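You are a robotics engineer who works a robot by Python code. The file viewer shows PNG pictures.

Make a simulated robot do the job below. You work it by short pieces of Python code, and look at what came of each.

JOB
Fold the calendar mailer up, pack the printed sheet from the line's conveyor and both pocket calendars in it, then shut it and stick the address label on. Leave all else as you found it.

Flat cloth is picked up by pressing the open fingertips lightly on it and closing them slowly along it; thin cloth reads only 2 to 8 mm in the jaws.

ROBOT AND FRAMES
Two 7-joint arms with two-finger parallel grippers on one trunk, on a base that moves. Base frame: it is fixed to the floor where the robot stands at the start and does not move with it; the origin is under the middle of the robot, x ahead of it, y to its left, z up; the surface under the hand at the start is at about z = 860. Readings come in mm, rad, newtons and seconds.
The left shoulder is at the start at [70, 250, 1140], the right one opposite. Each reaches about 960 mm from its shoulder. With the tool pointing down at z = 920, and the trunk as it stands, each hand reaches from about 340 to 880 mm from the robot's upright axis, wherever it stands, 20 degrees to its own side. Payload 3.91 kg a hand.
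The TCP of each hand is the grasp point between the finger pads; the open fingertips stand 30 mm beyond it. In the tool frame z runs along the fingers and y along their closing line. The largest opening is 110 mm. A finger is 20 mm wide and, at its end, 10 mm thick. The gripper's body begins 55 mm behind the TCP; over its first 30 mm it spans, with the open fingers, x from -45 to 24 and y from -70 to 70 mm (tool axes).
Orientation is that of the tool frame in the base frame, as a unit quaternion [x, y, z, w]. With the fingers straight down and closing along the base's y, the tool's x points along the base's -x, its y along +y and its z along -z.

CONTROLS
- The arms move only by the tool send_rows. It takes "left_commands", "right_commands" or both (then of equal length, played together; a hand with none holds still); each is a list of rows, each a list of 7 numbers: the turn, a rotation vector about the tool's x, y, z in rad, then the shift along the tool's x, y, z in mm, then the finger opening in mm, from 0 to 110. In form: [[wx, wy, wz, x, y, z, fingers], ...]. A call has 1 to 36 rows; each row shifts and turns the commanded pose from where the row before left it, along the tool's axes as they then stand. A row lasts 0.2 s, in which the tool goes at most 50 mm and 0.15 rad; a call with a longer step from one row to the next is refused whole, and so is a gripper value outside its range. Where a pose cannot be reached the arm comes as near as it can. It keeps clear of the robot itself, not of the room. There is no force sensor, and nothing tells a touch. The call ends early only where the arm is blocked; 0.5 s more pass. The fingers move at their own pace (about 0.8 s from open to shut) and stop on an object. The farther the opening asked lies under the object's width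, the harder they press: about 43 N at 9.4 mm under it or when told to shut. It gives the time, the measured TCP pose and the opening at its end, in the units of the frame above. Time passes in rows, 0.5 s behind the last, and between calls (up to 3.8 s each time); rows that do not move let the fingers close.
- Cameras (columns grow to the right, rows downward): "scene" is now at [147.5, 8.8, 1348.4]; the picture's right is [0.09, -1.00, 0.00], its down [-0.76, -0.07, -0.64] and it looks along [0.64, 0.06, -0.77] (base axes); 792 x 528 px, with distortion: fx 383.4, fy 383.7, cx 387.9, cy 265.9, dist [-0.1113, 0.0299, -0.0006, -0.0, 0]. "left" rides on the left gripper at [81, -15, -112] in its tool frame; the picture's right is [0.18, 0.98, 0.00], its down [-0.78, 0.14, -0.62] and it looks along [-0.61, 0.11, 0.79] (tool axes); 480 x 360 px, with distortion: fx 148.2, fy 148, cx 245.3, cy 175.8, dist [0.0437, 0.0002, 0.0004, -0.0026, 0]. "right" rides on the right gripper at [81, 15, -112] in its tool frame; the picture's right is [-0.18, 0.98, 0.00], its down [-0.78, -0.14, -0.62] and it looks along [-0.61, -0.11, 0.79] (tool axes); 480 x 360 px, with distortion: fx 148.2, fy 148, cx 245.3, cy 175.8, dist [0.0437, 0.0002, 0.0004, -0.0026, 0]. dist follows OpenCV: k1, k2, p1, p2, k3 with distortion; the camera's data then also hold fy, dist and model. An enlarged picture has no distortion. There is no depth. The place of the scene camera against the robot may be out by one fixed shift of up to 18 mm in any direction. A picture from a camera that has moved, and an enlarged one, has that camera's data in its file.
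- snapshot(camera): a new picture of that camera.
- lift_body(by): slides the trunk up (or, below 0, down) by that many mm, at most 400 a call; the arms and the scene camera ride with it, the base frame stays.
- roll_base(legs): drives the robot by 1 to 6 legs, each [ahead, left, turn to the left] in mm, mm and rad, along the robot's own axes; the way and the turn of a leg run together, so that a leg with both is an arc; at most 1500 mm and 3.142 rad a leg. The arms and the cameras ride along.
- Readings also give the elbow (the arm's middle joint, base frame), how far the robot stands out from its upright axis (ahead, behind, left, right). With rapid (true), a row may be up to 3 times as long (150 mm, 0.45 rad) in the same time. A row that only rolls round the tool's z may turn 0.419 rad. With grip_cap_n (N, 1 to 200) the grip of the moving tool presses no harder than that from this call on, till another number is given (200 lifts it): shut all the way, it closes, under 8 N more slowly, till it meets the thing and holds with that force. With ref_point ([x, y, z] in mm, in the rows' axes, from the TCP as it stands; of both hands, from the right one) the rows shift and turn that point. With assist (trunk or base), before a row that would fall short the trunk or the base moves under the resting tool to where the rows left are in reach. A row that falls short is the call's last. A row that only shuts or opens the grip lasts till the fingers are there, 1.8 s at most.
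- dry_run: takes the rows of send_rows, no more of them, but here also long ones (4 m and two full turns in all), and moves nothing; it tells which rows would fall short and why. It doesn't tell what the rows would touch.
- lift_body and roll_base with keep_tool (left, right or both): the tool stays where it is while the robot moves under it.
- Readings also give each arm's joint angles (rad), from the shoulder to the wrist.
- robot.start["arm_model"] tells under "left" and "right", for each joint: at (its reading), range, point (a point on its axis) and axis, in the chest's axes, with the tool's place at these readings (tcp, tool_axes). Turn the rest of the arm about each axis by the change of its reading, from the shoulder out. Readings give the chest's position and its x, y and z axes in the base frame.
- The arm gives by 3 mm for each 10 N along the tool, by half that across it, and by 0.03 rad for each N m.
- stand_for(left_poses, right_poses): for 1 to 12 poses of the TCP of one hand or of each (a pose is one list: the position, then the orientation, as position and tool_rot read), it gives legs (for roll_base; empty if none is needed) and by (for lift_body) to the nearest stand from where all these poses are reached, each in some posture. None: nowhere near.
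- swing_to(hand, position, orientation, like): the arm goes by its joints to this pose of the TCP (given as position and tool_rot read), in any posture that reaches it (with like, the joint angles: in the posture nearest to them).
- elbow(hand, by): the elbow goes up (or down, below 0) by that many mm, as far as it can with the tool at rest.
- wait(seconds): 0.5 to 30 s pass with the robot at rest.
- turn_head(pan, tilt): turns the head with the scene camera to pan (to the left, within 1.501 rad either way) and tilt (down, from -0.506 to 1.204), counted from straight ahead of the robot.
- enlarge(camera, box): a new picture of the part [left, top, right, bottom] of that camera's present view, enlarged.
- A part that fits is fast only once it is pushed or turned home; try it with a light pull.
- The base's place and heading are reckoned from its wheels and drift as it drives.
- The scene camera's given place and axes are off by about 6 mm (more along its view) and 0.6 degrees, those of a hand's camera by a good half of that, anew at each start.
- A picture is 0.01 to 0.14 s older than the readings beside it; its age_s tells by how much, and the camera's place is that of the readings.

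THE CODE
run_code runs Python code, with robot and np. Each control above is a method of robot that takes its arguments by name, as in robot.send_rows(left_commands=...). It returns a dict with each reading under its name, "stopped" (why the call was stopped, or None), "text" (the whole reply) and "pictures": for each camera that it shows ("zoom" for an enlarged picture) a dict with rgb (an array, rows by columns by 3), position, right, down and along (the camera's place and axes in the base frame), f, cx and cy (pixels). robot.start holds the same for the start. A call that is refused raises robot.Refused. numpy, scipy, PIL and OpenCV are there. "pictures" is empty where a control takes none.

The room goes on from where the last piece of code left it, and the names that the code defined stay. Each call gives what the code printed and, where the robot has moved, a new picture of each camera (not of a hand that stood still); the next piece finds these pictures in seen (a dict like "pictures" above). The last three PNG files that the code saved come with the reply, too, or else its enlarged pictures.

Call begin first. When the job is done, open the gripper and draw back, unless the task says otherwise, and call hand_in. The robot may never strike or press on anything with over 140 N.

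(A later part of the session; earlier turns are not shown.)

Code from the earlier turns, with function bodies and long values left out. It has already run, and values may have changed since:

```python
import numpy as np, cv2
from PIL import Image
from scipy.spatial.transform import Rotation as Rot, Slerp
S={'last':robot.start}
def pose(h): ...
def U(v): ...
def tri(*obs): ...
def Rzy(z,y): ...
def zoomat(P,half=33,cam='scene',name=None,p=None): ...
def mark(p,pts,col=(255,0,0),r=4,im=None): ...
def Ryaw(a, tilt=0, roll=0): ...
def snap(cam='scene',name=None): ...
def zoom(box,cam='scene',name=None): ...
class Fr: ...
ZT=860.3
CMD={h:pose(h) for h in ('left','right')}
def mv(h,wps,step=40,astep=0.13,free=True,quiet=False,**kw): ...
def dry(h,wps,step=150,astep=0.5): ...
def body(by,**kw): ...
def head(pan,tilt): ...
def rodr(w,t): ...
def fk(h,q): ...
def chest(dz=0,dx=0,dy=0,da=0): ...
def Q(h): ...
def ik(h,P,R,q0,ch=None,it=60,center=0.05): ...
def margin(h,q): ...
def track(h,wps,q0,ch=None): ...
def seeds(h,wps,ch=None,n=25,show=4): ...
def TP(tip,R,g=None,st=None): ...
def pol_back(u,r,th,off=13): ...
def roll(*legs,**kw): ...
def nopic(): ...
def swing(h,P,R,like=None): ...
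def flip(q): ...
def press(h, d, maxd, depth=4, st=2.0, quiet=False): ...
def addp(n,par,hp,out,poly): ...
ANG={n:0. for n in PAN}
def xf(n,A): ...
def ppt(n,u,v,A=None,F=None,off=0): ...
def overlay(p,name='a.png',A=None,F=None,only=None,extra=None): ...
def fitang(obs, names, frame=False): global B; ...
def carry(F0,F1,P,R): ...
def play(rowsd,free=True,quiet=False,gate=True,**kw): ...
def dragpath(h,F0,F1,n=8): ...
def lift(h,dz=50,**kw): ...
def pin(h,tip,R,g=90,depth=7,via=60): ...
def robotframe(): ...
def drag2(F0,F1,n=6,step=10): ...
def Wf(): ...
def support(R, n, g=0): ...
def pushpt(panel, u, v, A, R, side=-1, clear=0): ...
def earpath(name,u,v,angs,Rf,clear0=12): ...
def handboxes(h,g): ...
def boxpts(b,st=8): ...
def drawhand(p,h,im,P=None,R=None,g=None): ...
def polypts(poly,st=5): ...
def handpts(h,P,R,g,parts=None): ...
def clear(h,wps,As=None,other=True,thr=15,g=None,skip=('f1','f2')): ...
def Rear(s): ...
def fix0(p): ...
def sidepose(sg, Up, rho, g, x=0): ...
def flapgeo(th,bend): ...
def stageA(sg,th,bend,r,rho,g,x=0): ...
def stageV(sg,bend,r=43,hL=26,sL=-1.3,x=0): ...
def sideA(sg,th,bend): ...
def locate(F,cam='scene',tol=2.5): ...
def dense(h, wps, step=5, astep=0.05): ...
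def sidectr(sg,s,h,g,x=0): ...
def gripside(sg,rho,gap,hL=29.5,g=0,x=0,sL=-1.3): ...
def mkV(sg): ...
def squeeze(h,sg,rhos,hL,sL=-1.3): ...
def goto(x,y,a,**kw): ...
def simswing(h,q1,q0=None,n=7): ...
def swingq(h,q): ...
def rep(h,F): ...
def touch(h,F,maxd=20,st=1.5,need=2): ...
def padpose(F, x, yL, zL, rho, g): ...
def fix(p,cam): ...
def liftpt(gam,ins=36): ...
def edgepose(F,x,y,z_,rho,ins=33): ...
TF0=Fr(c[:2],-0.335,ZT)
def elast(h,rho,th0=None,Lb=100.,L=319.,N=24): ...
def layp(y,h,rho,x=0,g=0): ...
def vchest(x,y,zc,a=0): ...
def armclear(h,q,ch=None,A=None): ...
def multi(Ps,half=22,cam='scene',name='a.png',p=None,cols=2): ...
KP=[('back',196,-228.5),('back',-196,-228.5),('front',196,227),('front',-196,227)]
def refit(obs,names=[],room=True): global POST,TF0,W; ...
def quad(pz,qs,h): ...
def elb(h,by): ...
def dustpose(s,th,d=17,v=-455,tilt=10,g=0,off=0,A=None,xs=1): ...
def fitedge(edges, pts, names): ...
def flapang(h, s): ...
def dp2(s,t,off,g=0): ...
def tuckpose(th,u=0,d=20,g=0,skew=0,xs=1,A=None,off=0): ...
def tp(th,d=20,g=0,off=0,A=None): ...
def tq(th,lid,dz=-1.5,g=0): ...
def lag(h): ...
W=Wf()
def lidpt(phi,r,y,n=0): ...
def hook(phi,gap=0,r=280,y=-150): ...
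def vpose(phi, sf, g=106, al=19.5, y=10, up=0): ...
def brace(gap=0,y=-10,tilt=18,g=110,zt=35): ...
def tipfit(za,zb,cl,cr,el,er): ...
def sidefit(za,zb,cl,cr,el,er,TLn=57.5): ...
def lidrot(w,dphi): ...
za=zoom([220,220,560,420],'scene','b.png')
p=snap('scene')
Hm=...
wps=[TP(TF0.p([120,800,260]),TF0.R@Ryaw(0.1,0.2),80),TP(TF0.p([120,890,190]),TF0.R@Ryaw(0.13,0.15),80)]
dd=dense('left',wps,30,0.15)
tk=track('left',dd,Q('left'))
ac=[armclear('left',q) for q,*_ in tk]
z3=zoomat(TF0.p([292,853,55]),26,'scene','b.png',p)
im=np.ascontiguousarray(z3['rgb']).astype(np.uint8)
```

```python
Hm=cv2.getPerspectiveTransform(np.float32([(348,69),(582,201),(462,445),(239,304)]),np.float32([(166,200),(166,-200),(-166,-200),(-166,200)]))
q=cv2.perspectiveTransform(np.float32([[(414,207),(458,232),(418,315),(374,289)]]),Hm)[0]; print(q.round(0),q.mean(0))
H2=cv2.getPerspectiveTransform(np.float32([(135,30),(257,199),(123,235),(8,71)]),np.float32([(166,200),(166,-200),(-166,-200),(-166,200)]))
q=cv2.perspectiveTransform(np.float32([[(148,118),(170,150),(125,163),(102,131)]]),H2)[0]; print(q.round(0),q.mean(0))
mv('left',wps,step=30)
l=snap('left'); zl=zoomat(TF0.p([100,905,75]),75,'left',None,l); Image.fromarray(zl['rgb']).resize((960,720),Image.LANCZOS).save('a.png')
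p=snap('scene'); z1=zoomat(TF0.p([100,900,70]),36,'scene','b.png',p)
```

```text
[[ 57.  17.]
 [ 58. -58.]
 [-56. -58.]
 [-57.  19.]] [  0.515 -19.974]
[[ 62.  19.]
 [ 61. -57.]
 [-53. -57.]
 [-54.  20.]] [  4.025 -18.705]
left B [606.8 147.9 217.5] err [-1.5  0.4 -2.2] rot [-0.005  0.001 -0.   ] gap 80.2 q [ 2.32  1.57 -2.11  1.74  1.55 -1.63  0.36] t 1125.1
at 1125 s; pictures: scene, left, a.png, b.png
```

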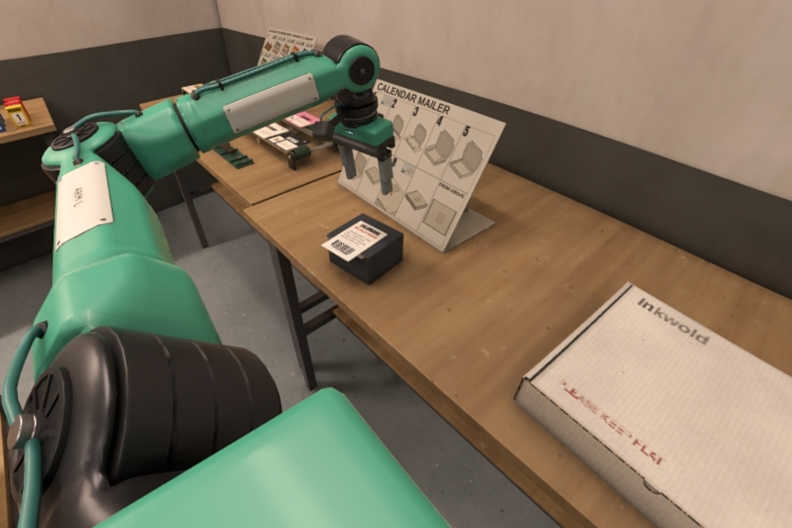

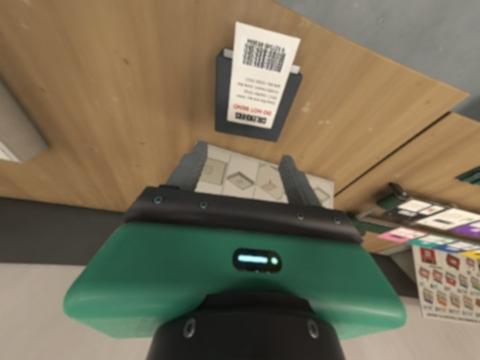

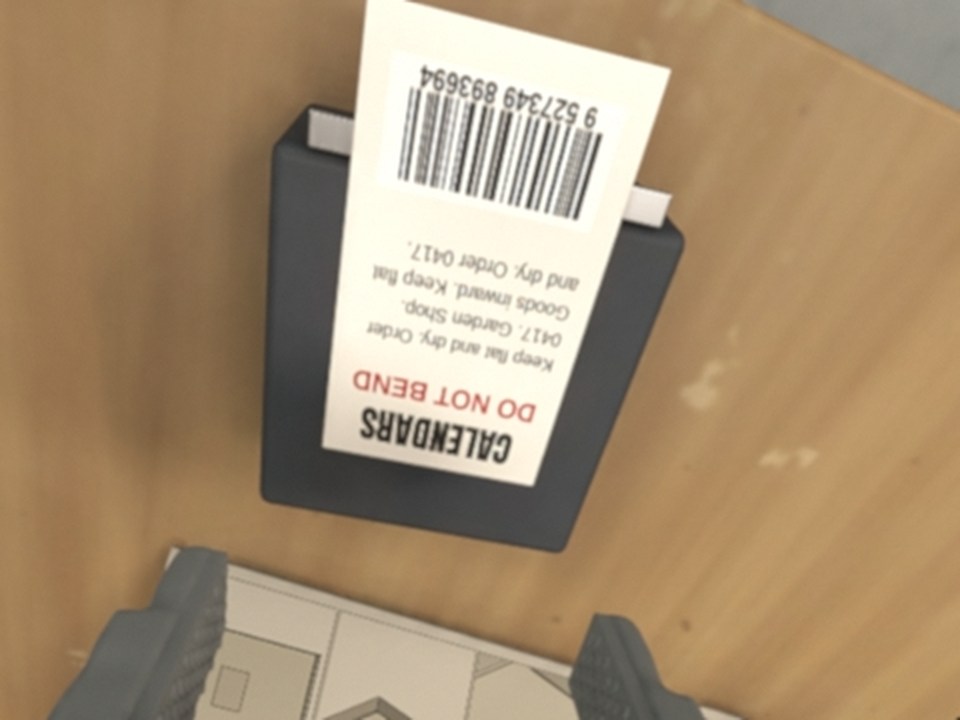

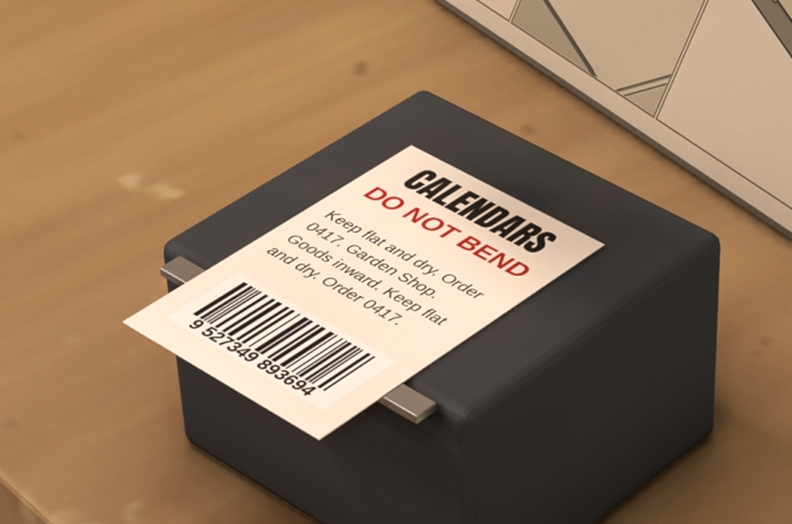

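```python
LC={}
for nm,a,b in [('FL',(411,146),(534,486)),('FR',(605,244),(323,447)),('NL',(123,322),(670,70)),('barR',(421,416),(308,111)),('barL',(161,269),(671,195))]:
    X,e=tri((z1,)+a,(zl,b[0]/2-0.25,b[1]/2-0.25)); LC[nm]=TF0.inv(X); print(nm,LC[nm].round(1),e)
X,e=tri((z1,320,440),(l,236.3,22)); LC['NR']=TF0.inv(X); print('NR',LC['NR'].round(1),e)
print(np.linalg.norm(LC['FL']-LC['FR']),np.linalg.norm(LC['FL']-LC['NL']),np.linalg.norm(LC['NR']-LC['NL']))
d=LC['FL']+LC['FR']-LC['NL']-LC['NR']; print(np.degrees(np.arctan2(d[1],d[0])), 'overhang',np.dot((LC['barL']+LC['barR']-LC['NL']-LC['NR'])/2,U(d)))
print(robotframe().inv(TF0.p((LC['NL']+LC['NR'])/2)), TF0.inv(robotframe().c))
```

```text
FL [137.  940.5  74.2] [0.8, 0.8]
FR [146.  863.4  75.9] [0.9, 0.9]
NL [ 22.3 924.4  74.9] [0.4, 0.4]
barR [ 58.5 839.   74.7] [0.3, 0.3]
barL [ 45.1 939.4  73.6] [0.4, 0.4]
NR [ 32.4 848.6  74.9] [0.4, 0.4]
77.60754777403875 115.7601699168811 76.51847888355329
7.709441110312883 overhang 24.579523228779838
[392.267 608.996  74.895] [-406.066  306.058    0.   ]
at 1125 s; pictures: none, as the robot has not moved
```

```python
ne=(LC['NL']+LC['NR'])/2; yl=np.arctan2(d[1],d[0]); LF=Fr(TF0.p(ne)[:2],TF0.a+yl,ZT)
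def lpose(F,tip,rho,g,s=1,yaw=0):
    r_=np.radians(rho); zt=np.array([np.cos(r_)*np.cos(yaw),np.cos(r_)*np.sin(yaw),-np.sin(r_)]); up=np.array([np.sin(r_)*np.cos(yaw),np.sin(r_)*np.sin(yaw),np.cos(r_)])
    return TP(F.p(tip),F.R@Rzy(zt,s*up),g)
for s in (1,-1):
    wp=[lpose(LF,[-30,0,75],0,30,s),lpose(LF,[19,0,75],0,30,s),lpose(LF,[0,0,130],5,0,s)]
    a=wp[-1]; b=lpose(W,[-38,-20,160],25,0,s)
    rv=Rot.from_matrix(a[1].T@b[1]).as_rotvec()
    wp+=[(a[0]+(b[0]-a[0])*k+[0,0,40*np.sin(np.pi*k)],a[1]@Rot.from_rotvec(rv*k).as_matrix(),0) for k in np.linspace(0,1,12)[1:]]+[lpose(W,[-38,-20,105],28,0,s)]
    print(s,'tool x',(W.R.T@wp[0][1][:,0]).round(1)); seeds('left',wp,n=30,show=5)
```

```text
1 tool x [-0.2  1.   0. ]
 err 69 mar 0.03 jump 0.43 [ 0.34 -0.14  1.59  2.14  1.19 -1.55 -2.74] -> [ 0.35 -0.1  -0.73  2.05 -0.52 -1.51 -1.  ] elb [ 191.  212. -378.] [ 216.  196. -366.]
 err 69 mar 0.03 jump 0.71 [-0.88  0.43  0.77  2.14 -0.78  0.11  0.03] -> [ 0.38 -0.07 -0.76  2.05 -0.5  -1.53 -0.96] elb [-201.  429. -238.] [ 226.  207. -364.]
 err 69 mar 0.03 jump 0.95 [ 0.41  1.87 -1.65  2.14 -1.3  -1.3   1.22] -> [ 0.38 -0.07 -0.76  2.05 -0.5  -1.53 -0.96] elb [ 24. 637.  91.] [ 226.  207. -364.]
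 err 69 mar 0.03 jump 0.81 [ 0.96  1.92 -2.05  2.14 -1.37 -1.11  1.18] -> [ 0.38 -0.07 -0.76  2.05 -0.5  -1.53 -0.96] elb [-39. 631.  63.] [ 227.  208. -363.]
 err 69 mar 0.03 jump 0.71 [ 1.96  2.43 -2.44  2.14 -1.74 -0.34  1.16] -> [ 0.38 -0.06 -0.76  2.05 -0.5  -1.54 -0.95] elb [-194.  535. -106.] [ 230.  211. -363.]
-1 tool x [ 0.2 -1.   0. ]
 err 69 mar 0.03 jump 0.58 [ 0.77 -0.06  1.92  2.14  0.93 -1.96  0.17] -> [ 0.35 -0.1  -0.73  2.05 -0.52 -1.51  2.14] elb [ 309.  230. -317.] [ 217.  196. -366.]
 err 69 mar 0.03 jump 0.47 [-0.69  0.26  0.87  2.14  1.72 -0.36  0.55] -> [ 0.36 -0.09 -0.74  2.05 -0.52 -1.52  2.16] elb [-167.  367. -304.] [ 220.  199. -365.]
 err 69 mar 0.03 jump 0.48 [-0.91  0.45  0.76  2.14 -0.49  0.09  2.9 ] -> [ 0.37 -0.08 -0.75  2.05 -0.51 -1.53  2.17] elb [-204.  441. -225.] [ 225.  205. -364.]
 err 69 mar 0.03 jump 1.26 [ 2.07  2.54 -2.43  2.14 -1.96 -0.2  -1.82] -> [ 1.71  0.2  -2.04  2.05  0.47 -1.57 -2.62] elb [-207.  495. -159.] [458. 312.  49.]
 err 107 mar 0.03 jump 2.26 [ 2.02  2.48 -2.44  2.14  1.32  0.27  1.21] -> [ 0.32 -0.13 -0.7   2.05  2.6   1.49 -1.04] elb [-202.  518. -129.] [ 206.  183. -369.]
at 1125 s; pictures: none, as the robot has not moved
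```

```python
def interp(a,b,n):
    rv=Rot.from_matrix(a[1].T@b[1]).as_rotvec(); return [(a[0]+(b[0]-a[0])*k,a[1]@Rot.from_rotvec(rv*k).as_matrix(),b[2]) for k in np.linspace(0,1,n+1)[1:]]
def route(ws,n=6):
    o=[]
    for a,b in zip(ws,ws[1:]): o+=interp(a,b,n)
    return o
for s in (1,-1):
  for dz in (0,100):
    cur=CMD['left']+(80,)
    A=[cur,lpose(LF,[40,20,190],80,30,s,yaw=0) if s==1 else lpose(LF,[40,20,190],80,30,s),lpose(LF,[0,10,170],40,30,s),lpose(LF,[-30,0,110],10,30,s),lpose(LF,[-30,0,75],0,30,s),lpose(LF,[19,0,75],0,30,s),
       lpose(LF,[19,0,140],8,0,s),lpose(TF0,[100,830,200],35,0,s),lpose(TF0,[200,640,200],35,0,s),lpose(W,[0,150,200],32,0,s),lpose(W,[-38,-20,160],30,0,s),lpose(W,[-38,-20,105],28,0,s)]
    tk=track('left',route(A),Q('left'),chest(dz))
    print(s,dz)
    for i in range(5,len(tk),6): print('  ',tk[i][0].round(2),'err',round(max(t[1] for t in tk[i-5:i+1]),1),'jump',round(max(t[4] for t in tk[i-5:i+1]),2),'elb',tk[i][3][3].round(0))
```

```text
1 0
   [ 2.32  1.73 -2.01  1.83  1.49 -1.73 -1.27] err 0.0 jump 0.27 elb [ 38. 647. -36.]
   [ 2.36  2.29 -1.96  2.25  1.16 -1.2  -1.39] err 0.0 jump 0.12 elb [-105.  562. -182.]
   [ 2.04  2.54 -2.23  2.26  0.63 -0.15 -1.16] err 0.1 jump 0.26 elb [-214.  490. -155.]
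   [ 1.88  2.36 -2.45  2.14 -1.67 -0.44  1.13] err 0.6 jump 0.93 elb [-191.  540.  -98.]
   [ 1.7   2.06 -2.42  2.08 -1.4  -0.7   1.04] err 0.0 jump 0.06 elb [-106.  609.  -37.]
   [ 1.43  2.13 -2.    2.23 -1.01 -0.47  0.83] err 0.0 jump 0.09 elb [-130.  599.   19.]
   [ 0.36  2.24 -0.86  2.25  0.09 -0.19  0.36] err 0.0 jump 0.21 elb [ -7. 573. 226.]
   [-0.4   2.26  0.1   2.3   0.48 -0.69  0.36] err 0.0 jump 0.17 elb [183. 557. 229.]
   [-0.98  2.53  0.87  2.21  0.64 -1.13  0.38] err 0.1 jump 0.15 elb [352. 466. 177.]
   [-1.12  2.54  1.07  2.29  0.62 -1.16  0.35] err 168.7 jump 0.15 elb [374. 463. 140.]
   [-1.12  2.54  0.94  2.3   0.48 -1.1   0.45] err 199.4 jump 0.02 elb [375. 464. 138.]
1 100
   [ 2.19  1.77 -2.13  1.85  1.42 -1.48 -1.27] err 0.0 jump 0.28 elb [ 20. 645. -45.]
   [ 2.16  2.32 -2.16  2.2   1.01 -0.84 -1.34] err 0.0 jump 0.15 elb [-143.  554. -154.]
   [ 2.11  2.53 -2.49  2.09  1.51  0.07 -2.19] err 0.4 jump 0.96 elb [-201.  488. -180.]
   [ 2.14  2.54 -2.54  1.96  0.6   0.27 -1.3 ] err 51.1 jump 0.32 elb [-196.  487. -189.]
   [ 2.31  2.54 -2.54  1.9   0.14  0.17 -0.88] err 58.0 jump 0.11 elb [-161.  487. -229.]
   [ 2.27  2.51 -2.48  2.07  0.35 -0.08 -1.04] err 43.7 jump 1.04 elb [-165.  495. -216.]
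   [ 1.82  1.98 -2.05  2.21  0.81 -0.57 -0.91] err 0.1 jump 0.15 elb [-70. 624. -43.]
   [ 1.84  1.32 -2.19  2.26  0.35 -0.94 -0.04] err 0.0 jump 0.17 elb [179. 633.  21.]
   [ 1.7   0.7  -2.05  2.16  0.35 -1.28  0.28] err 0.0 jump 0.11 elb [381. 495.  34.]
   [ 1.54  0.24 -1.98  2.    0.36 -1.58  0.43] err 0.0 jump 0.08 elb [458. 326. -18.]
   [ 1.45  0.21 -2.06  1.93  0.23 -1.57  0.5 ] err 0.0 jump 0.02 elb [457. 314. -55.]
-1 0
   [ 2.33  1.73 -2.01  1.83  1.49 -1.73  1.87] err 0.0 jump 0.25 elb [ 39. 647. -36.]
   [ 2.36  2.29 -1.96  2.25  1.15 -1.2   1.75] err 0.0 jump 0.12 elb [-104.  562. -184.]
   [ 2.04  2.54 -2.23  2.26  0.63 -0.15  1.99] err 0.1 jump 0.26 elb [-214.  490. -155.]
   [ 2.14  2.54 -2.37  2.16 -0.45 -0.02  2.97] err 45.2 jump 0.52 elb [-197.  489. -184.]
   [ 2.3   2.54 -2.45  2.09 -0.52 -0.02  2.97] err 38.8 jump 0.03 elb [-163.  488. -225.]
   [ 2.03  2.36 -2.22  2.23  0.06 -0.21  2.66] err 0.1 jump 0.21 elb [-172.  544. -130.]
   [ 1.08  2.01 -1.24  2.25  1.06 -0.5   2.3 ] err 0.0 jump 0.22 elb [-67. 619.  78.]
   [ 1.17  1.37 -1.13  2.3   0.71 -1.15  2.7 ] err 0.0 jump 0.12 elb [157. 638. -29.]
   [ 1.06  0.69 -1.02  2.21  0.39 -1.61  2.71] err 0.0 jump 0.12 elb [ 351.  490. -144.]
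   [ 0.91  0.2  -1.1   2.08 -0.04 -1.84  2.67] err 0.0 jump 0.09 elb [ 384.  310. -234.]
   [ 0.73  0.2  -1.09  2.05 -0.22 -1.71  2.63] err 0.0 jump 0.04 elb [ 337.  310. -287.]
-1 100
   [ 2.21  1.78 -2.15  1.85  1.42 -1.49  1.87] err 0.0 jump 0.26 elb [ 20. 644. -47.]
   [ 2.18  2.33 -2.16  2.2   1.01 -0.86  1.79] err 0.0 jump 0.15 elb [-142.  552. -159.]
   [ 2.11  2.53 -2.49  2.09  1.52  0.07  0.94] err 0.4 jump 0.97 elb [-201.  488. -180.]
   [ 2.14  2.54 -2.54  1.96  0.6   0.27  1.84] err 51.2 jump 0.32 elb [-196.  487. -189.]
   [ 2.31  2.54 -2.54  1.9   0.14  0.17  2.27] err 58.0 jump 0.11 elb [-161.  487. -229.]
   [ 2.27  2.51 -2.48  2.07  0.35 -0.08  2.11] err 43.8 jump 1.07 elb [-165.  495. -216.]
   [ 1.81  1.98 -2.04  2.22  0.81 -0.56  2.24] err 0.1 jump 0.15 elb [-70. 624. -42.]
   [ 1.39  1.36 -1.69  2.26  0.38 -0.98  2.97] err 0.1 jump 0.32 elb [166. 637. -19.]
   [ 0.86  0.7  -1.08  2.16  0.17 -1.46  2.75] err 0.1 jump 0.19 elb [ 314.  494. -198.]
   [ 0.67  0.21 -1.11  2.   -0.24 -1.64  2.66] err 0.0 jump 0.09 elb [ 318.  317. -302.]
   [ 0.52  0.21 -1.08  1.93 -0.4  -1.48  2.65] err 0.0 jump 0.03 elb [ 270.  315. -338.]
at 1125 s; pictures: none, as the robot has not moved
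```

```python
RB=robotframe()
mv('left',[TP(RB.p([600,330,270]),RB.R@Ryaw(0,0.5),30)],step=30)
mv('right',[TP(RB.p([540,-380,200]),RB.R@Ryaw(0.5,0.4,0.4),60),TP(RB.p([560,-420,290]),RB.R@Ryaw(0.2,0.4),60)],step=30)
t=TF0.p([-520,400,0]); r=goto(t[0],t[1],TF0.a+0.35)
head(-0.3,0.62); p=snap('scene'); m=multi([ppt(*k) for k in KP],26,p=p)
print(S['last']['stands out'])
```

```text
left B [322.2  43.3 295.1] err [ 2.1  0.9 -1.2] rot [ 0.003 -0.001  0.005] gap 29.9 q [ 2.27  1.08 -2.04  2.    1.54 -1.27  0.9 ] t 1128.5
right B [-430.1   78.5  319.9] err [ 2.  -1.9  2.3] rot [-0.002 -0.003 -0.002] gap 60.1 q [ 1.45  1.27 -0.95  1.92  1.54 -1.69  0.43] t 1131.6
base [-131.5, -33.8, 0.016] None
[609.0, 290.0, 675.0, 708.0]
at 1135 s; pictures: scene, right, left, a.png
```

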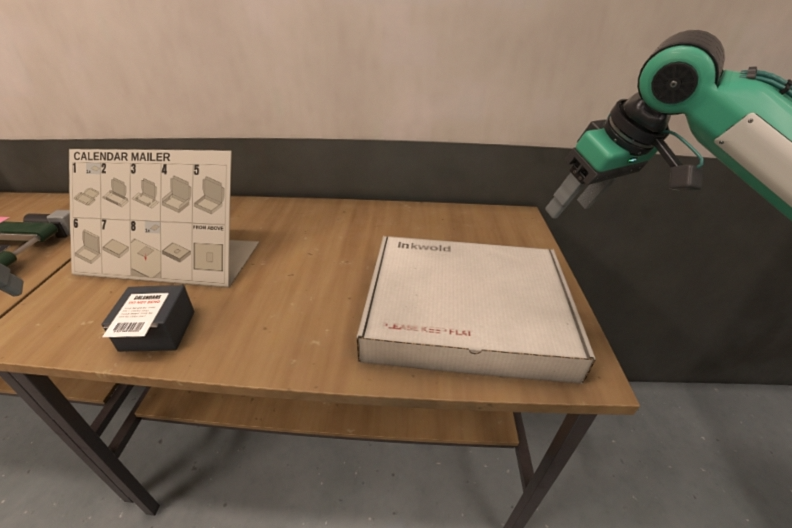

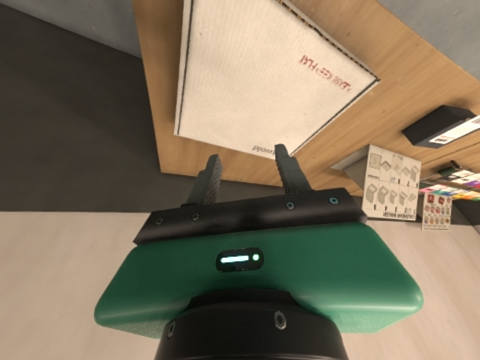

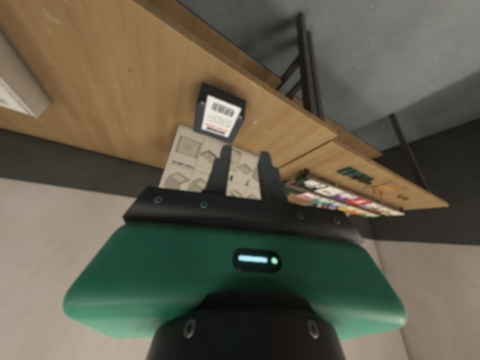

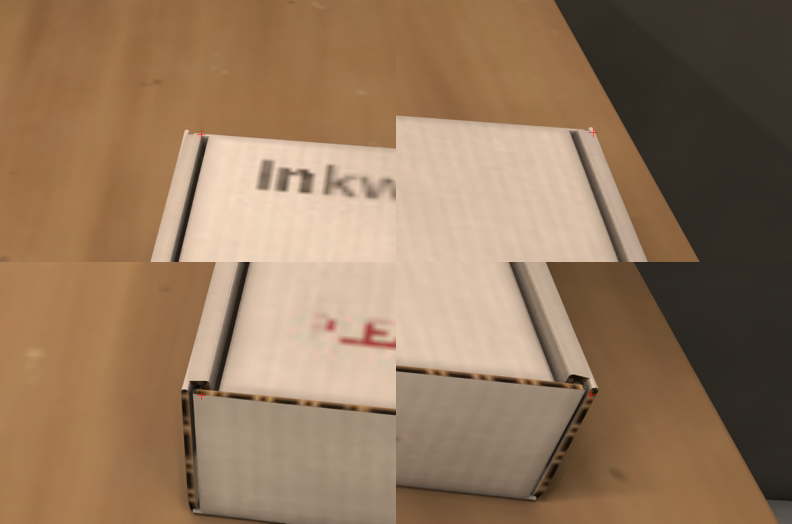

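```python
refit([m(191,133)+KP[0],m(586,130)+KP[1],m(195,393)+KP[2],m(584,387)+KP[3],m(196,513)+('front',198,165),m(534,498)+('front',-198,165)],['front'])
LF=Fr(TF0.p(ne)[:2],TF0.a+yl,ZT); ANG.update(lid=90.8,tuck=89)
for s in (1,-1):
    cur=CMD['left']+(30,)
    A=[cur,lpose(LF,[-30,0,200],45,30,s),lpose(LF,[-35,0,110],12,30,s),lpose(LF,[-35,0,75],0,30,s),lpose(LF,[19,0,75],0,30,s),
       lpose(LF,[10,0,140],8,0,s),lpose(TF0,[60,780,190],25,0,s),lpose(TF0,[130,550,200],28,0,s),lpose(W,[-38,-20,190],30,0,s),lpose(W,[-38,-20,105],28,0,s)]
    tk=track('left',route(A),Q('left'))
    print(s)
    for i in range(5,len(tk),6): print('  ',tk[i][0].round(2),'err',round(max(t[1] for t in tk[i-5:i+1]),1),'jump',round(max(t[4] for t in tk[i-5:i+1]),2),armclear('left',tk[i][0]))
    dry('left',A[1:])
```

```text
frame moved [ 2.8 -1. ] 0.005
{'front': 90.8} res [ 1.1  0.4 -1.  -0.3  0.4 -0.  -0.4  0.3  0.2  0.  -0.1  0.4]
1
   [ 2.13  1.01 -2.19  1.96  1.16 -0.76 -0.63] err 0.0 jump 0.29 {'board': 483, 'printer': 279, 'lid': 487, 'table': 255}
   [ 1.45  1.15 -1.91  2.04 -0.38 -0.72  0.33] err 0.0 jump 0.27 {'board': 455, 'printer': 215, 'lid': 438, 'table': 101}
   [ 1.22  1.1  -1.85  1.93 -0.86 -0.85  0.65] err 0.0 jump 0.09 {'board': 441, 'printer': 211, 'lid': 431, 'table': 20}
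   [ 1.25  0.99 -1.82  1.79 -0.82 -0.8   0.67] err 0.0 jump 0.02 {'board': 388, 'printer': 157, 'lid': 406, 'table': 20}
   [ 1.47  1.07 -1.88  1.94 -0.39 -0.7   0.37] err 0.0 jump 0.08 {'board': 420, 'printer': 180, 'lid': 421, 'table': 116}
   [ 1.87  0.88 -2.06  2.01  0.38 -0.69 -0.04] err 0.0 jump 0.13 {'board': 434, 'printer': 215, 'lid': 382, 'table': 228}
   [ 1.83  0.3  -1.92  1.83  0.56 -1.02  0.1 ] err 0.0 jump 0.1 {'board': 443, 'printer': 292, 'lid': 236, 'table': 248}
   [ 1.6  -0.37 -1.67  1.19  0.6  -1.15 -0.14] err 0.1 jump 0.16 {'board': 493, 'printer': 313, 'lid': 194, 'table': 245}
   [ 1.37 -0.37 -1.68  1.16  0.33 -1.13 -0.12] err 0.0 jump 0.05 {'board': 466, 'printer': 272, 'lid': 110, 'table': 153}
left 15 rows: every row is in reach
-1
   [ 1.99  1.05 -2.01  1.96  1.14 -0.84  2.47] err 0.0 jump 0.31 {'board': 483, 'printer': 279, 'lid': 487, 'table': 255}
   [ 0.65  1.1  -0.94  2.04 -0.12 -0.62  2.9 ] err 0.2 jump 0.39 {'board': 455, 'printer': 215, 'lid': 437, 'table': 101}
   [ 0.15  0.73 -0.37  1.93 -0.34 -0.34  2.64] err 0.1 jump 0.16 {'board': 441, 'printer': 211, 'lid': 431, 'table': -41}
   [ 0.31  0.68 -0.46  1.79 -0.31 -0.33  2.6 ] err 0.0 jump 0.03 {'board': 388, 'printer': 157, 'lid': 406, 'table': -41}
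   [ 0.53  0.9  -0.66  1.94  0.04 -0.59  2.55] err 0.0 jump 0.06 {'board': 420, 'printer': 180, 'lid': 421, 'table': 40}
   [ 0.94  0.81 -0.89  2.01  0.55 -1.    2.32] err 0.0 jump 0.09 {'board': 434, 'printer': 215, 'lid': 382, 'table': 96}
   [ 1.08  0.24 -1.07  1.83  0.29 -1.36  2.48] err 0.0 jump 0.1 {'board': 436, 'printer': 218, 'lid': 236, 'table': 80}
   [ 1.42 -0.37 -1.47  1.19  0.41 -1.24  2.83] err 0.3 jump 0.22 {'board': 471, 'printer': 279, 'lid': 194, 'table': 201}
   [ 1.18 -0.37 -1.46  1.16  0.14 -1.17  2.82] err 0.3 jump 0.05 {'board': 458, 'printer': 262, 'lid': 110, 'table': 118}
left 14 rows: every row is in reach
at 1135 s; pictures: scene
```

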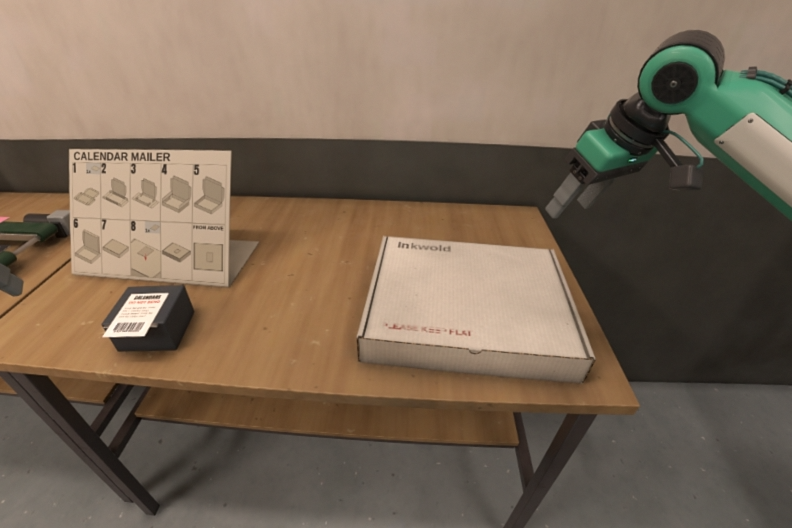

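```python
wps=[lpose(LF,[-30,0,200],45,30),lpose(LF,[-35,0,110],12,30),lpose(LF,[-25,0,75],0,30)]
clear('left',dense('left',wps,30,0.15),thr=50,skip=())
mv('left',wps,step=25,astep=0.1); rep('left',LF)
cs=np.array([TF0.p(LC[k]) for k in LC])
zl=zoom([170,60,330,180],'left'); Image.fromarray(mark(zl,cs,r=3)).resize((960,720),Image.LANCZOS).save('a.png')
head(0.2,0.62); p=snap('scene'); z1=zoomat(LF.p([20,0,70]),45,'scene',None,p); Image.fromarray(mark(z1,cs,r=5)).save('b.png')
```

```text
left clear: {'printer': (37, 'f1', 17), 'table': (50, 'f2u', 17)}
left B [589.4 287.7  73.9] err [ 1.  -1.5 -1.1] rot [ 0.002  0.004 -0.002] gap 29.9 q [ 1.18  1.08 -1.78  1.92 -0.85 -0.83  0.63] t 1141.3
left tip [-23.3   0.7  73.8] err [ 0.8  0.4 -0.5] gap 29.9 q [ 1.18  1.08 -1.78  1.92 -0.85 -0.83  0.63]
at 1143 s; pictures: scene, left, a.png, b.png
```

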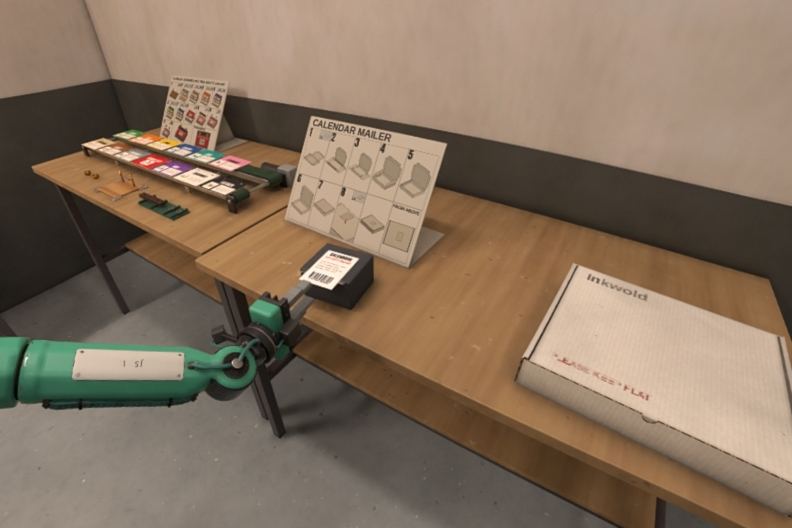

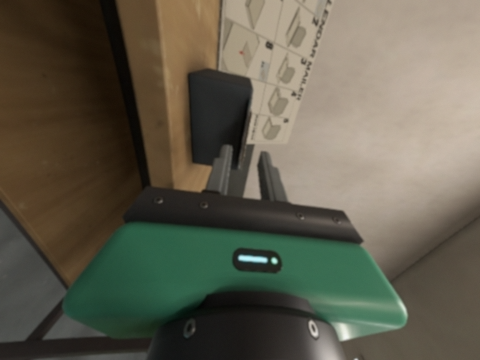

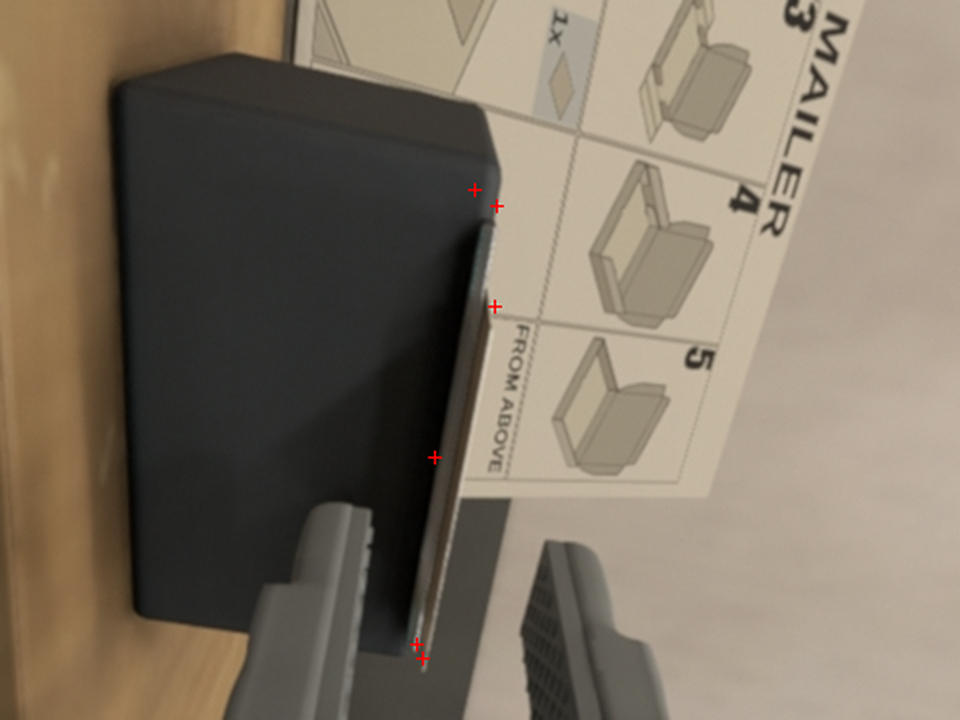

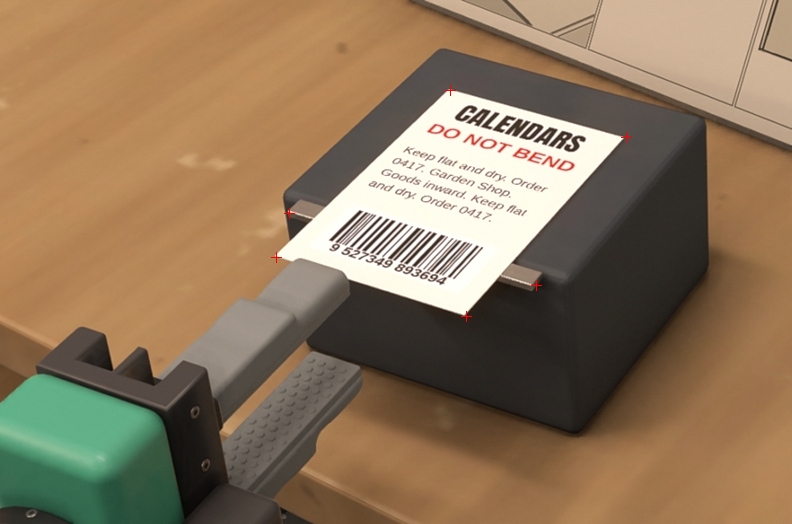

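```python
a,e1=tri((z1,277,257),(zl,246-.25,161-.25)); b,e2=tri((z1,466,316),(zl,212-.25,335-.25)); print(LF.inv(a).round(1),LF.inv(b).round(1),e1,e2)
mid=LF.inv((a+b)/2); print(mid)
zg=mid[2]; xg=mid[0]+19; yg=mid[1]
mv('left',[lpose(LF,[-10,yg,zg],0,24),lpose(LF,[xg,yg,zg],0,24)],step=6); rep('left',LF)
zl=zoom([190,80,310,190],'left'); Image.fromarray(zl['rgb']).resize((960,720),Image.LANCZOS).save('a.png'); z1=zoomat(LF.p([20,0,70]),40,'scene','b.png')
```

```text
[-1.1 36.4 75.5] [ -2.2 -40.1  76.1] [0.9, 0.9] [0.9, 0.9]
[-1.65  -1.855 75.786]
left B [595.9 247.2  76.4] err [ 0.9 -0.1  0.6] rot [-0.003 -0.005 -0.001] gap 23.7 q [ 1.21  1.   -1.78  1.81 -0.82 -0.79  0.64] t 1144.6
left tip [17.7 -1.1 76.5] err [0.2 0.4 0.3] gap 23.7 q [ 1.21  1.   -1.78  1.81 -0.82 -0.79  0.64]
at 1145 s; pictures: scene, left, a.png, b.png
```

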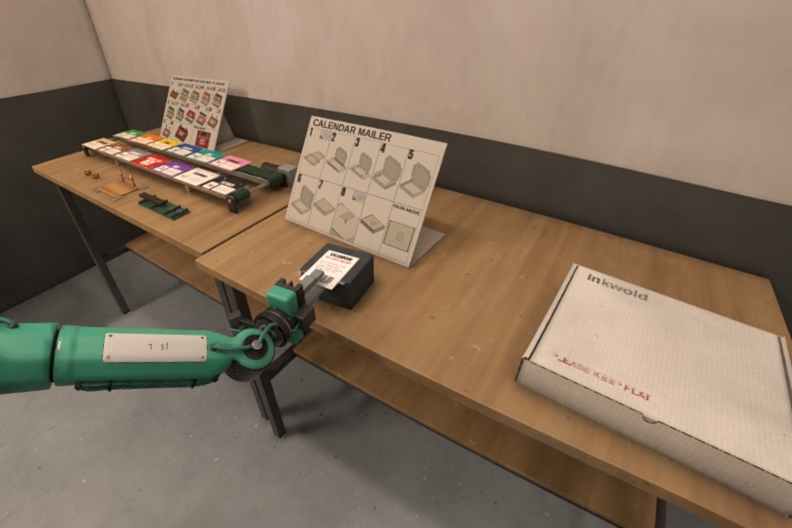

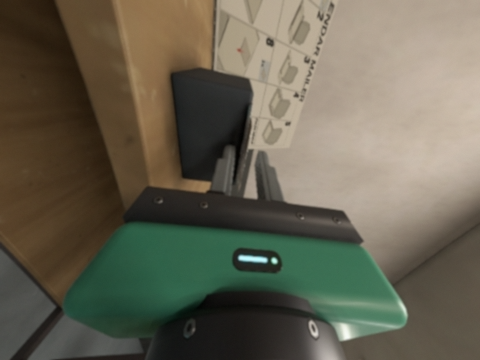

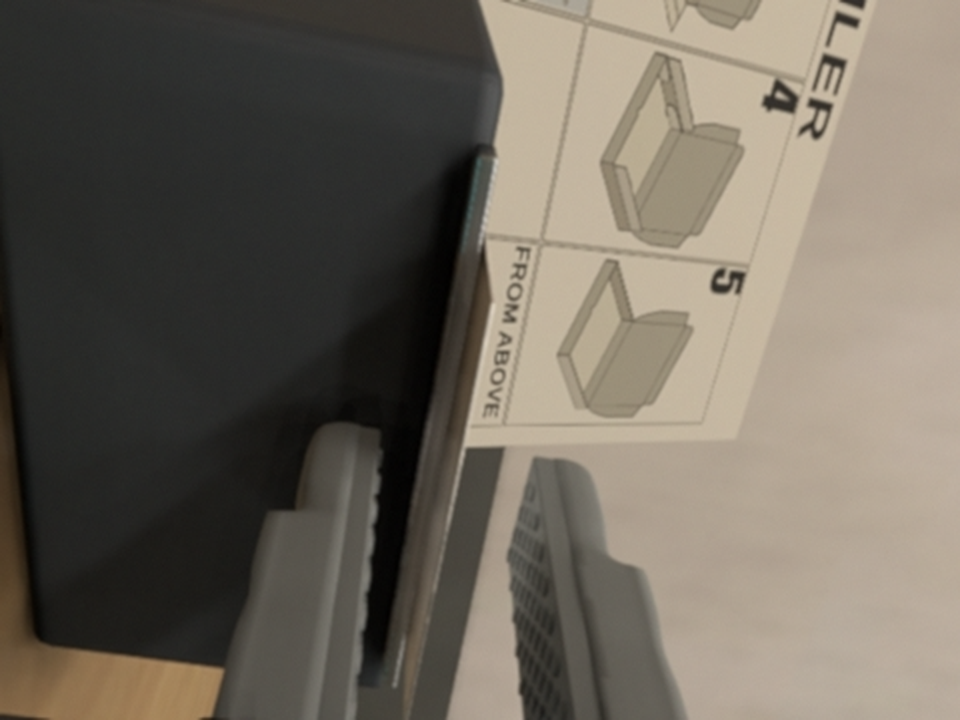

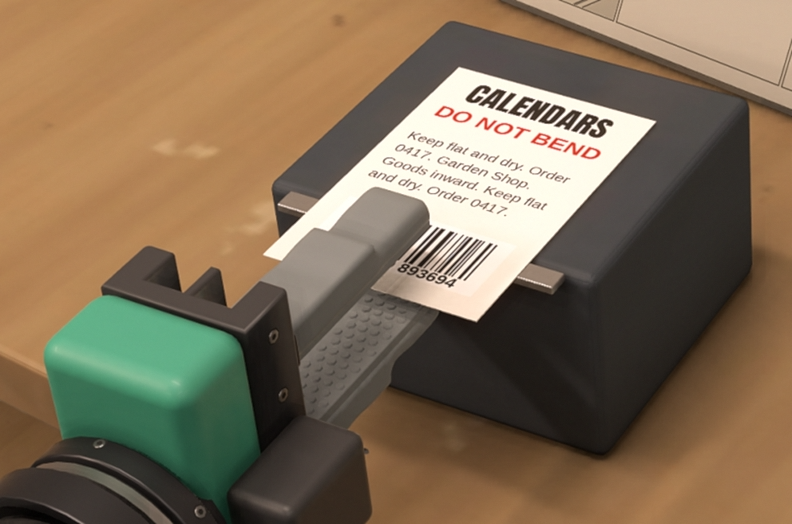

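```python
P,R=CMD['left']; mv('left',[(P,R,6)],free=False,quiet=True); mv('left',[(P,R,0)],free=False,grip_cap_n=25); mv('left',[(P,R,0)],free=False,quiet=True); rep('left',LF)
mv('left',[lpose(LF,[xg-1,yg,zg+4],2,0),lpose(LF,[xg-3,yg,zg+10],4,0)],step=2,free=False); rep('left',LF)
zl=zoom([190,80,310,190],'left'); Image.fromarray(zl['rgb']).resize((960,720),Image.LANCZOS).save('a.png'); z1=zoomat(LF.p([20,0,70]),40,'scene','b.png')
```

```text
left B [595.8 247.   77.5] err [ 0.3 -0.3  1.4] rot [ 0.    -0.    -0.001] gap 0.1 q [ 1.21  1.   -1.78  1.81 -0.82 -0.79  0.64] t 1145.8
left tip [18.  -1.2 77.5] err [0.5 0.3 1.3] gap 0.1 q [ 1.21  1.   -1.78  1.81 -0.82 -0.79  0.64]
left B [593.9 249.5  86.8] err [-0.5 -0.7 -1.1] rot [-0.004  0.002 -0.001] gap 0.1 q [ 1.26  1.03 -1.79  1.86 -0.68 -0.75  0.54] t 1147.8
left tip [14.9 -2.5 84.8] err [ 0.6 -0.6 -1.1] gap 0.1 q [ 1.26  1.03 -1.79  1.86 -0.68 -0.75  0.54]
at 1148 s; pictures: scene, left, a.png, b.png
```

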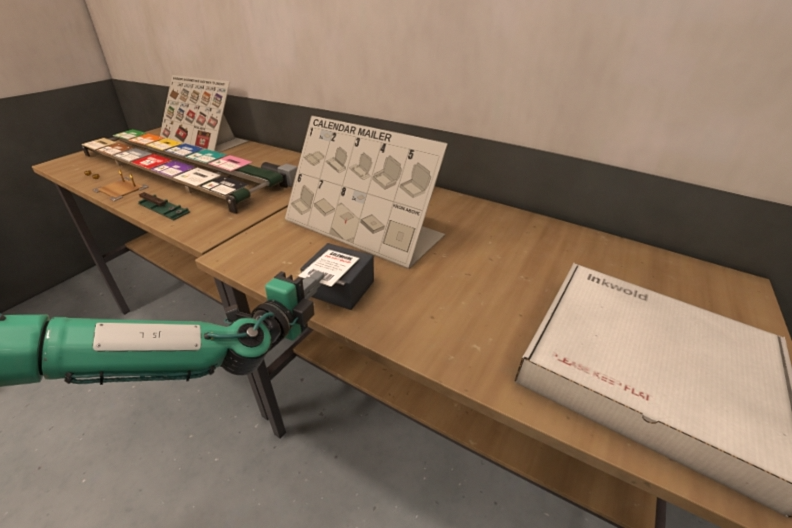

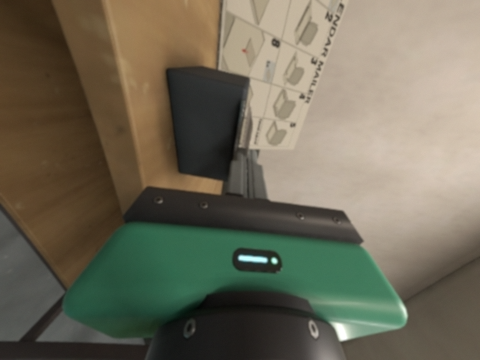

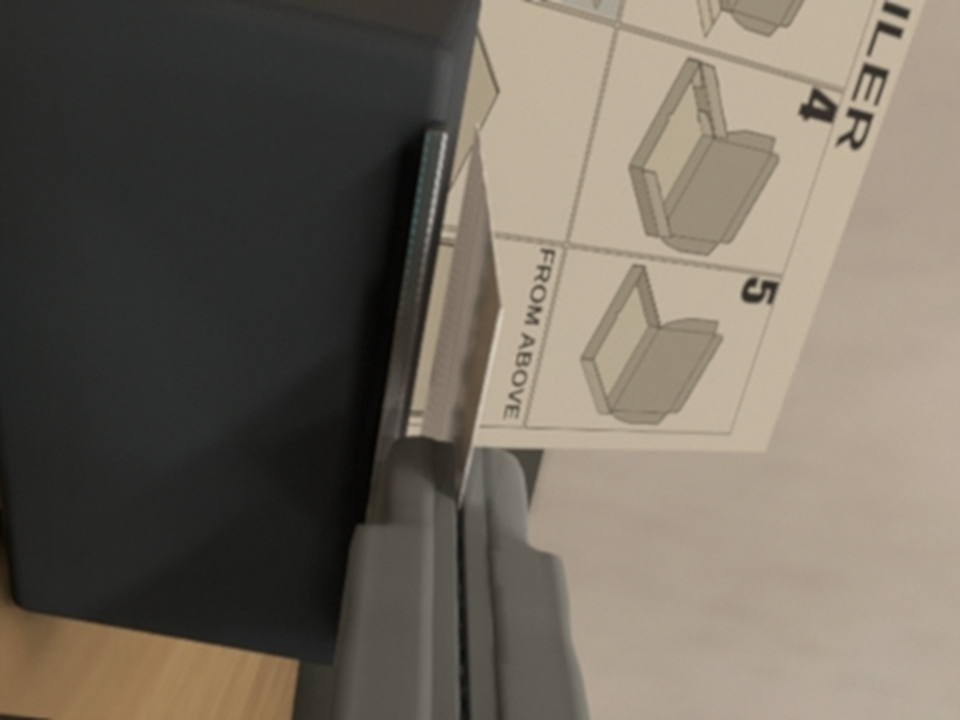

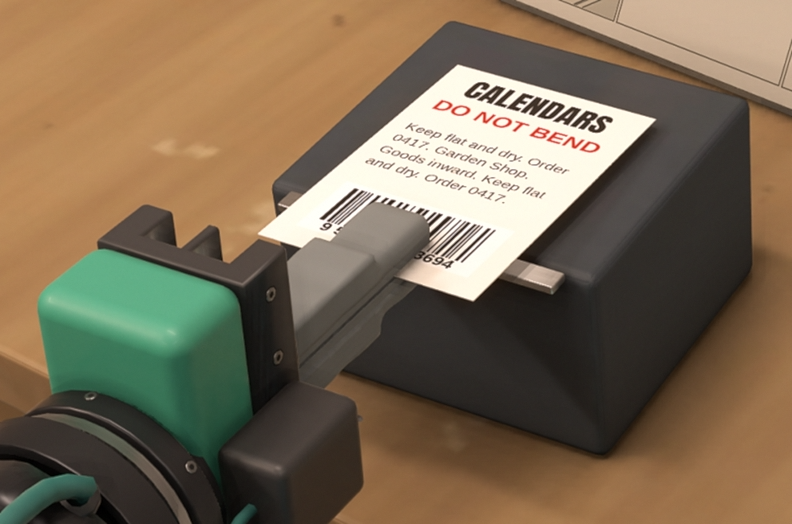

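```python
wps=[lpose(LF,[5,0,130],6,0),lpose(TF0,[40,780,190],22,0),lpose(TF0,[110,550,200],26,0),lpose(W,[-38,-20,170],26,0)]
clear('left',dense('left',wps,30,0.15)[2:],thr=50,skip=())
rep('right',W)
mv('left',wps,step=25,astep=0.08); rep('left',W)
head(-0.5,0.62); p=snap('scene'); z1=zoomat(W.p([0,-20,130]),50,'scene','b.png',p)
zl=zoom([190,80,310,190],'left'); Image.fromarray(zl['rgb']).resize((960,720),Image.LANCZOS).save('a.png'); zr=snap('right')
```

```text
left clear: {'printer': (48, 'f2', 0), 'otherhand': (29, 'house', 24)}
right tip [ -81.9 -106.1  289.8] err [ 1.7 -0.2 -3.7] gap 60.1 q [ 1.44  1.28 -0.95  1.93  1.54 -1.69  0.43]
left B [-20.7  61.9 184.9] err [-0.6 -3.1  1.7] rot [-0.    -0.004  0.002] gap 0.1 q [ 1.64 -0.38 -1.8   1.22  0.55 -1.11  0.03] t 1155.0
left tip [-34.9 -20.5 171.8] err [ 1.5 -0.3  0.9] gap 0.1 q [ 1.64 -0.38 -1.8   1.22  0.55 -1.11  0.03]
at 1156 s; pictures: scene, left, b.png, a.png
```

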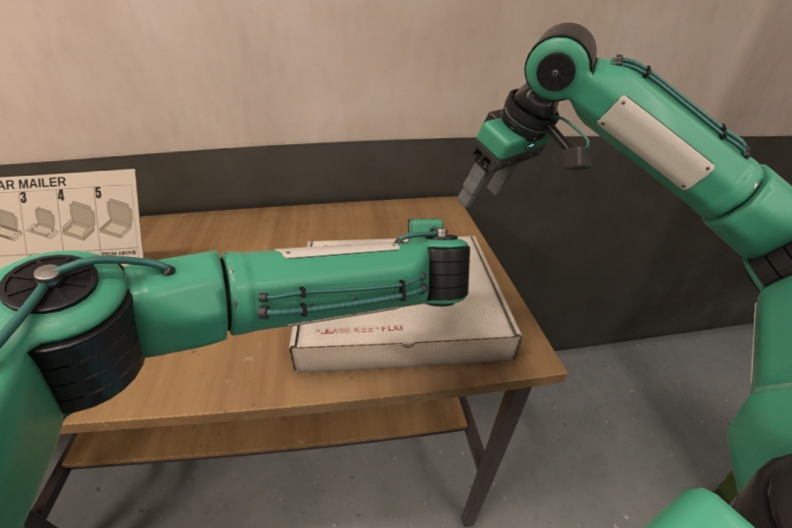

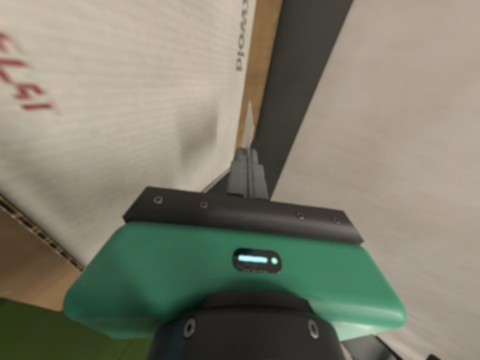

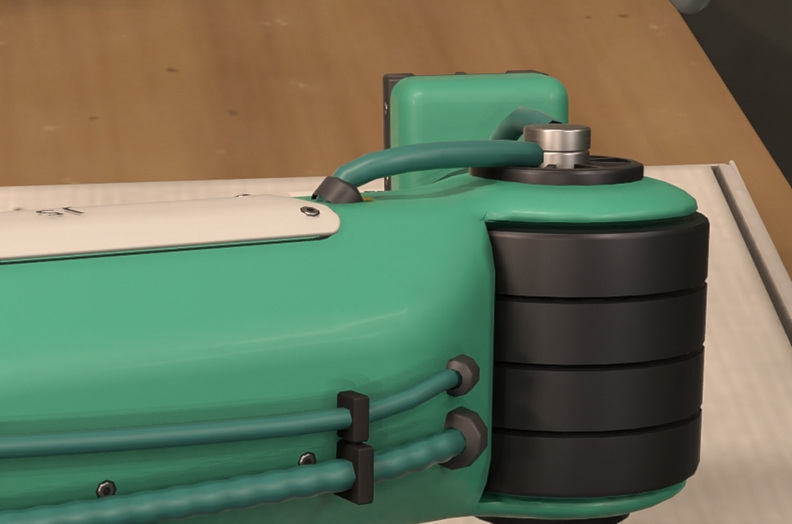

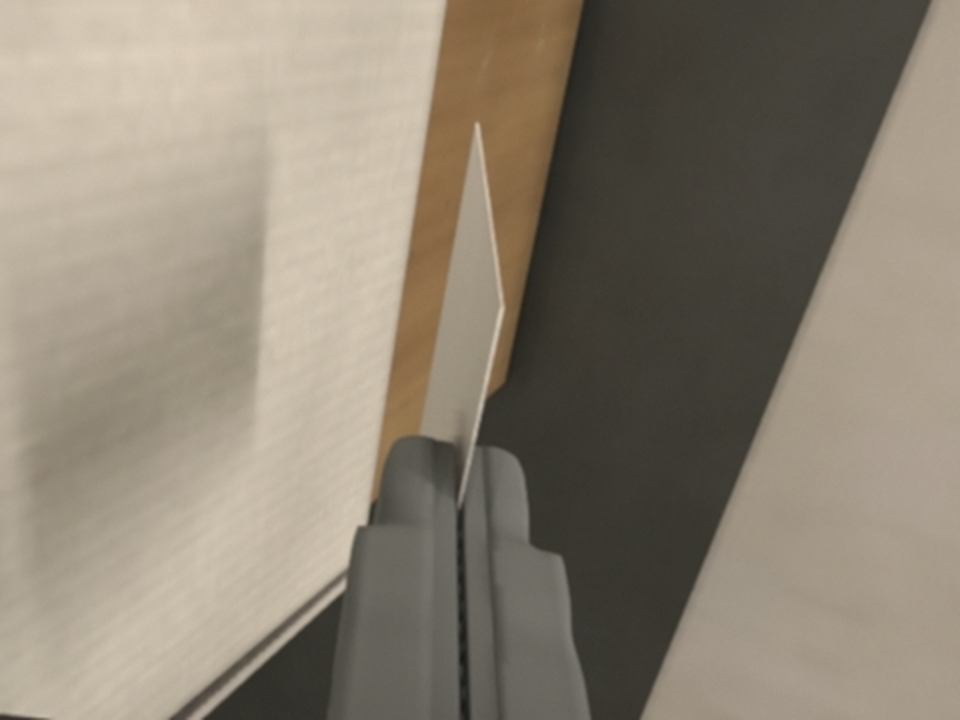

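```python
Rw=W.R@Rzy([0,np.sin(0.5),-np.cos(0.5)],[-1,0,0])
wr=[TP(W.p([-60,-200,290]),CMD['right'][1],90),TP(W.p([30,-150,185]),Rw,90)]
clear('right',dense('right',wr,30,0.15),thr=70,skip=())
dry('right',wr); mv('right',wr,step=25)
def labcorners():
    P,R=pose('left'); tip=P+30*R[:,2]
    return np.array([tip+a*R[:,2]+b*R[:,0] for a,b in ((95.5,38.3),(95.5,-38.3),(-19.5,-38.3),(-19.5,38.3))])
r_=snap('right'); zr=zoomat(W.p([10,-20,130]),60,'right',None,r_); Image.fromarray(mark(zr,labcorners(),r=4)).resize((960,720),Image.LANCZOS).save('a.png'); overlay(r_,'b.png',only=['lid','topN','topF','front'])
```

```text
right clear: {'otherhand': (45, 'f1', 0)}
right 3 rows: every row is in reach
right B [-167.3  -30.7  207.3] err [-2.9 -0.7 -4. ] rot [ 0.001 -0.     0.001] gap 90.3 q [ 1.24  1.17 -0.94  1.31  1.79 -1.59 -1.01] t 1159.9
at 1160 s; pictures: scene, right, a.png, b.png
```

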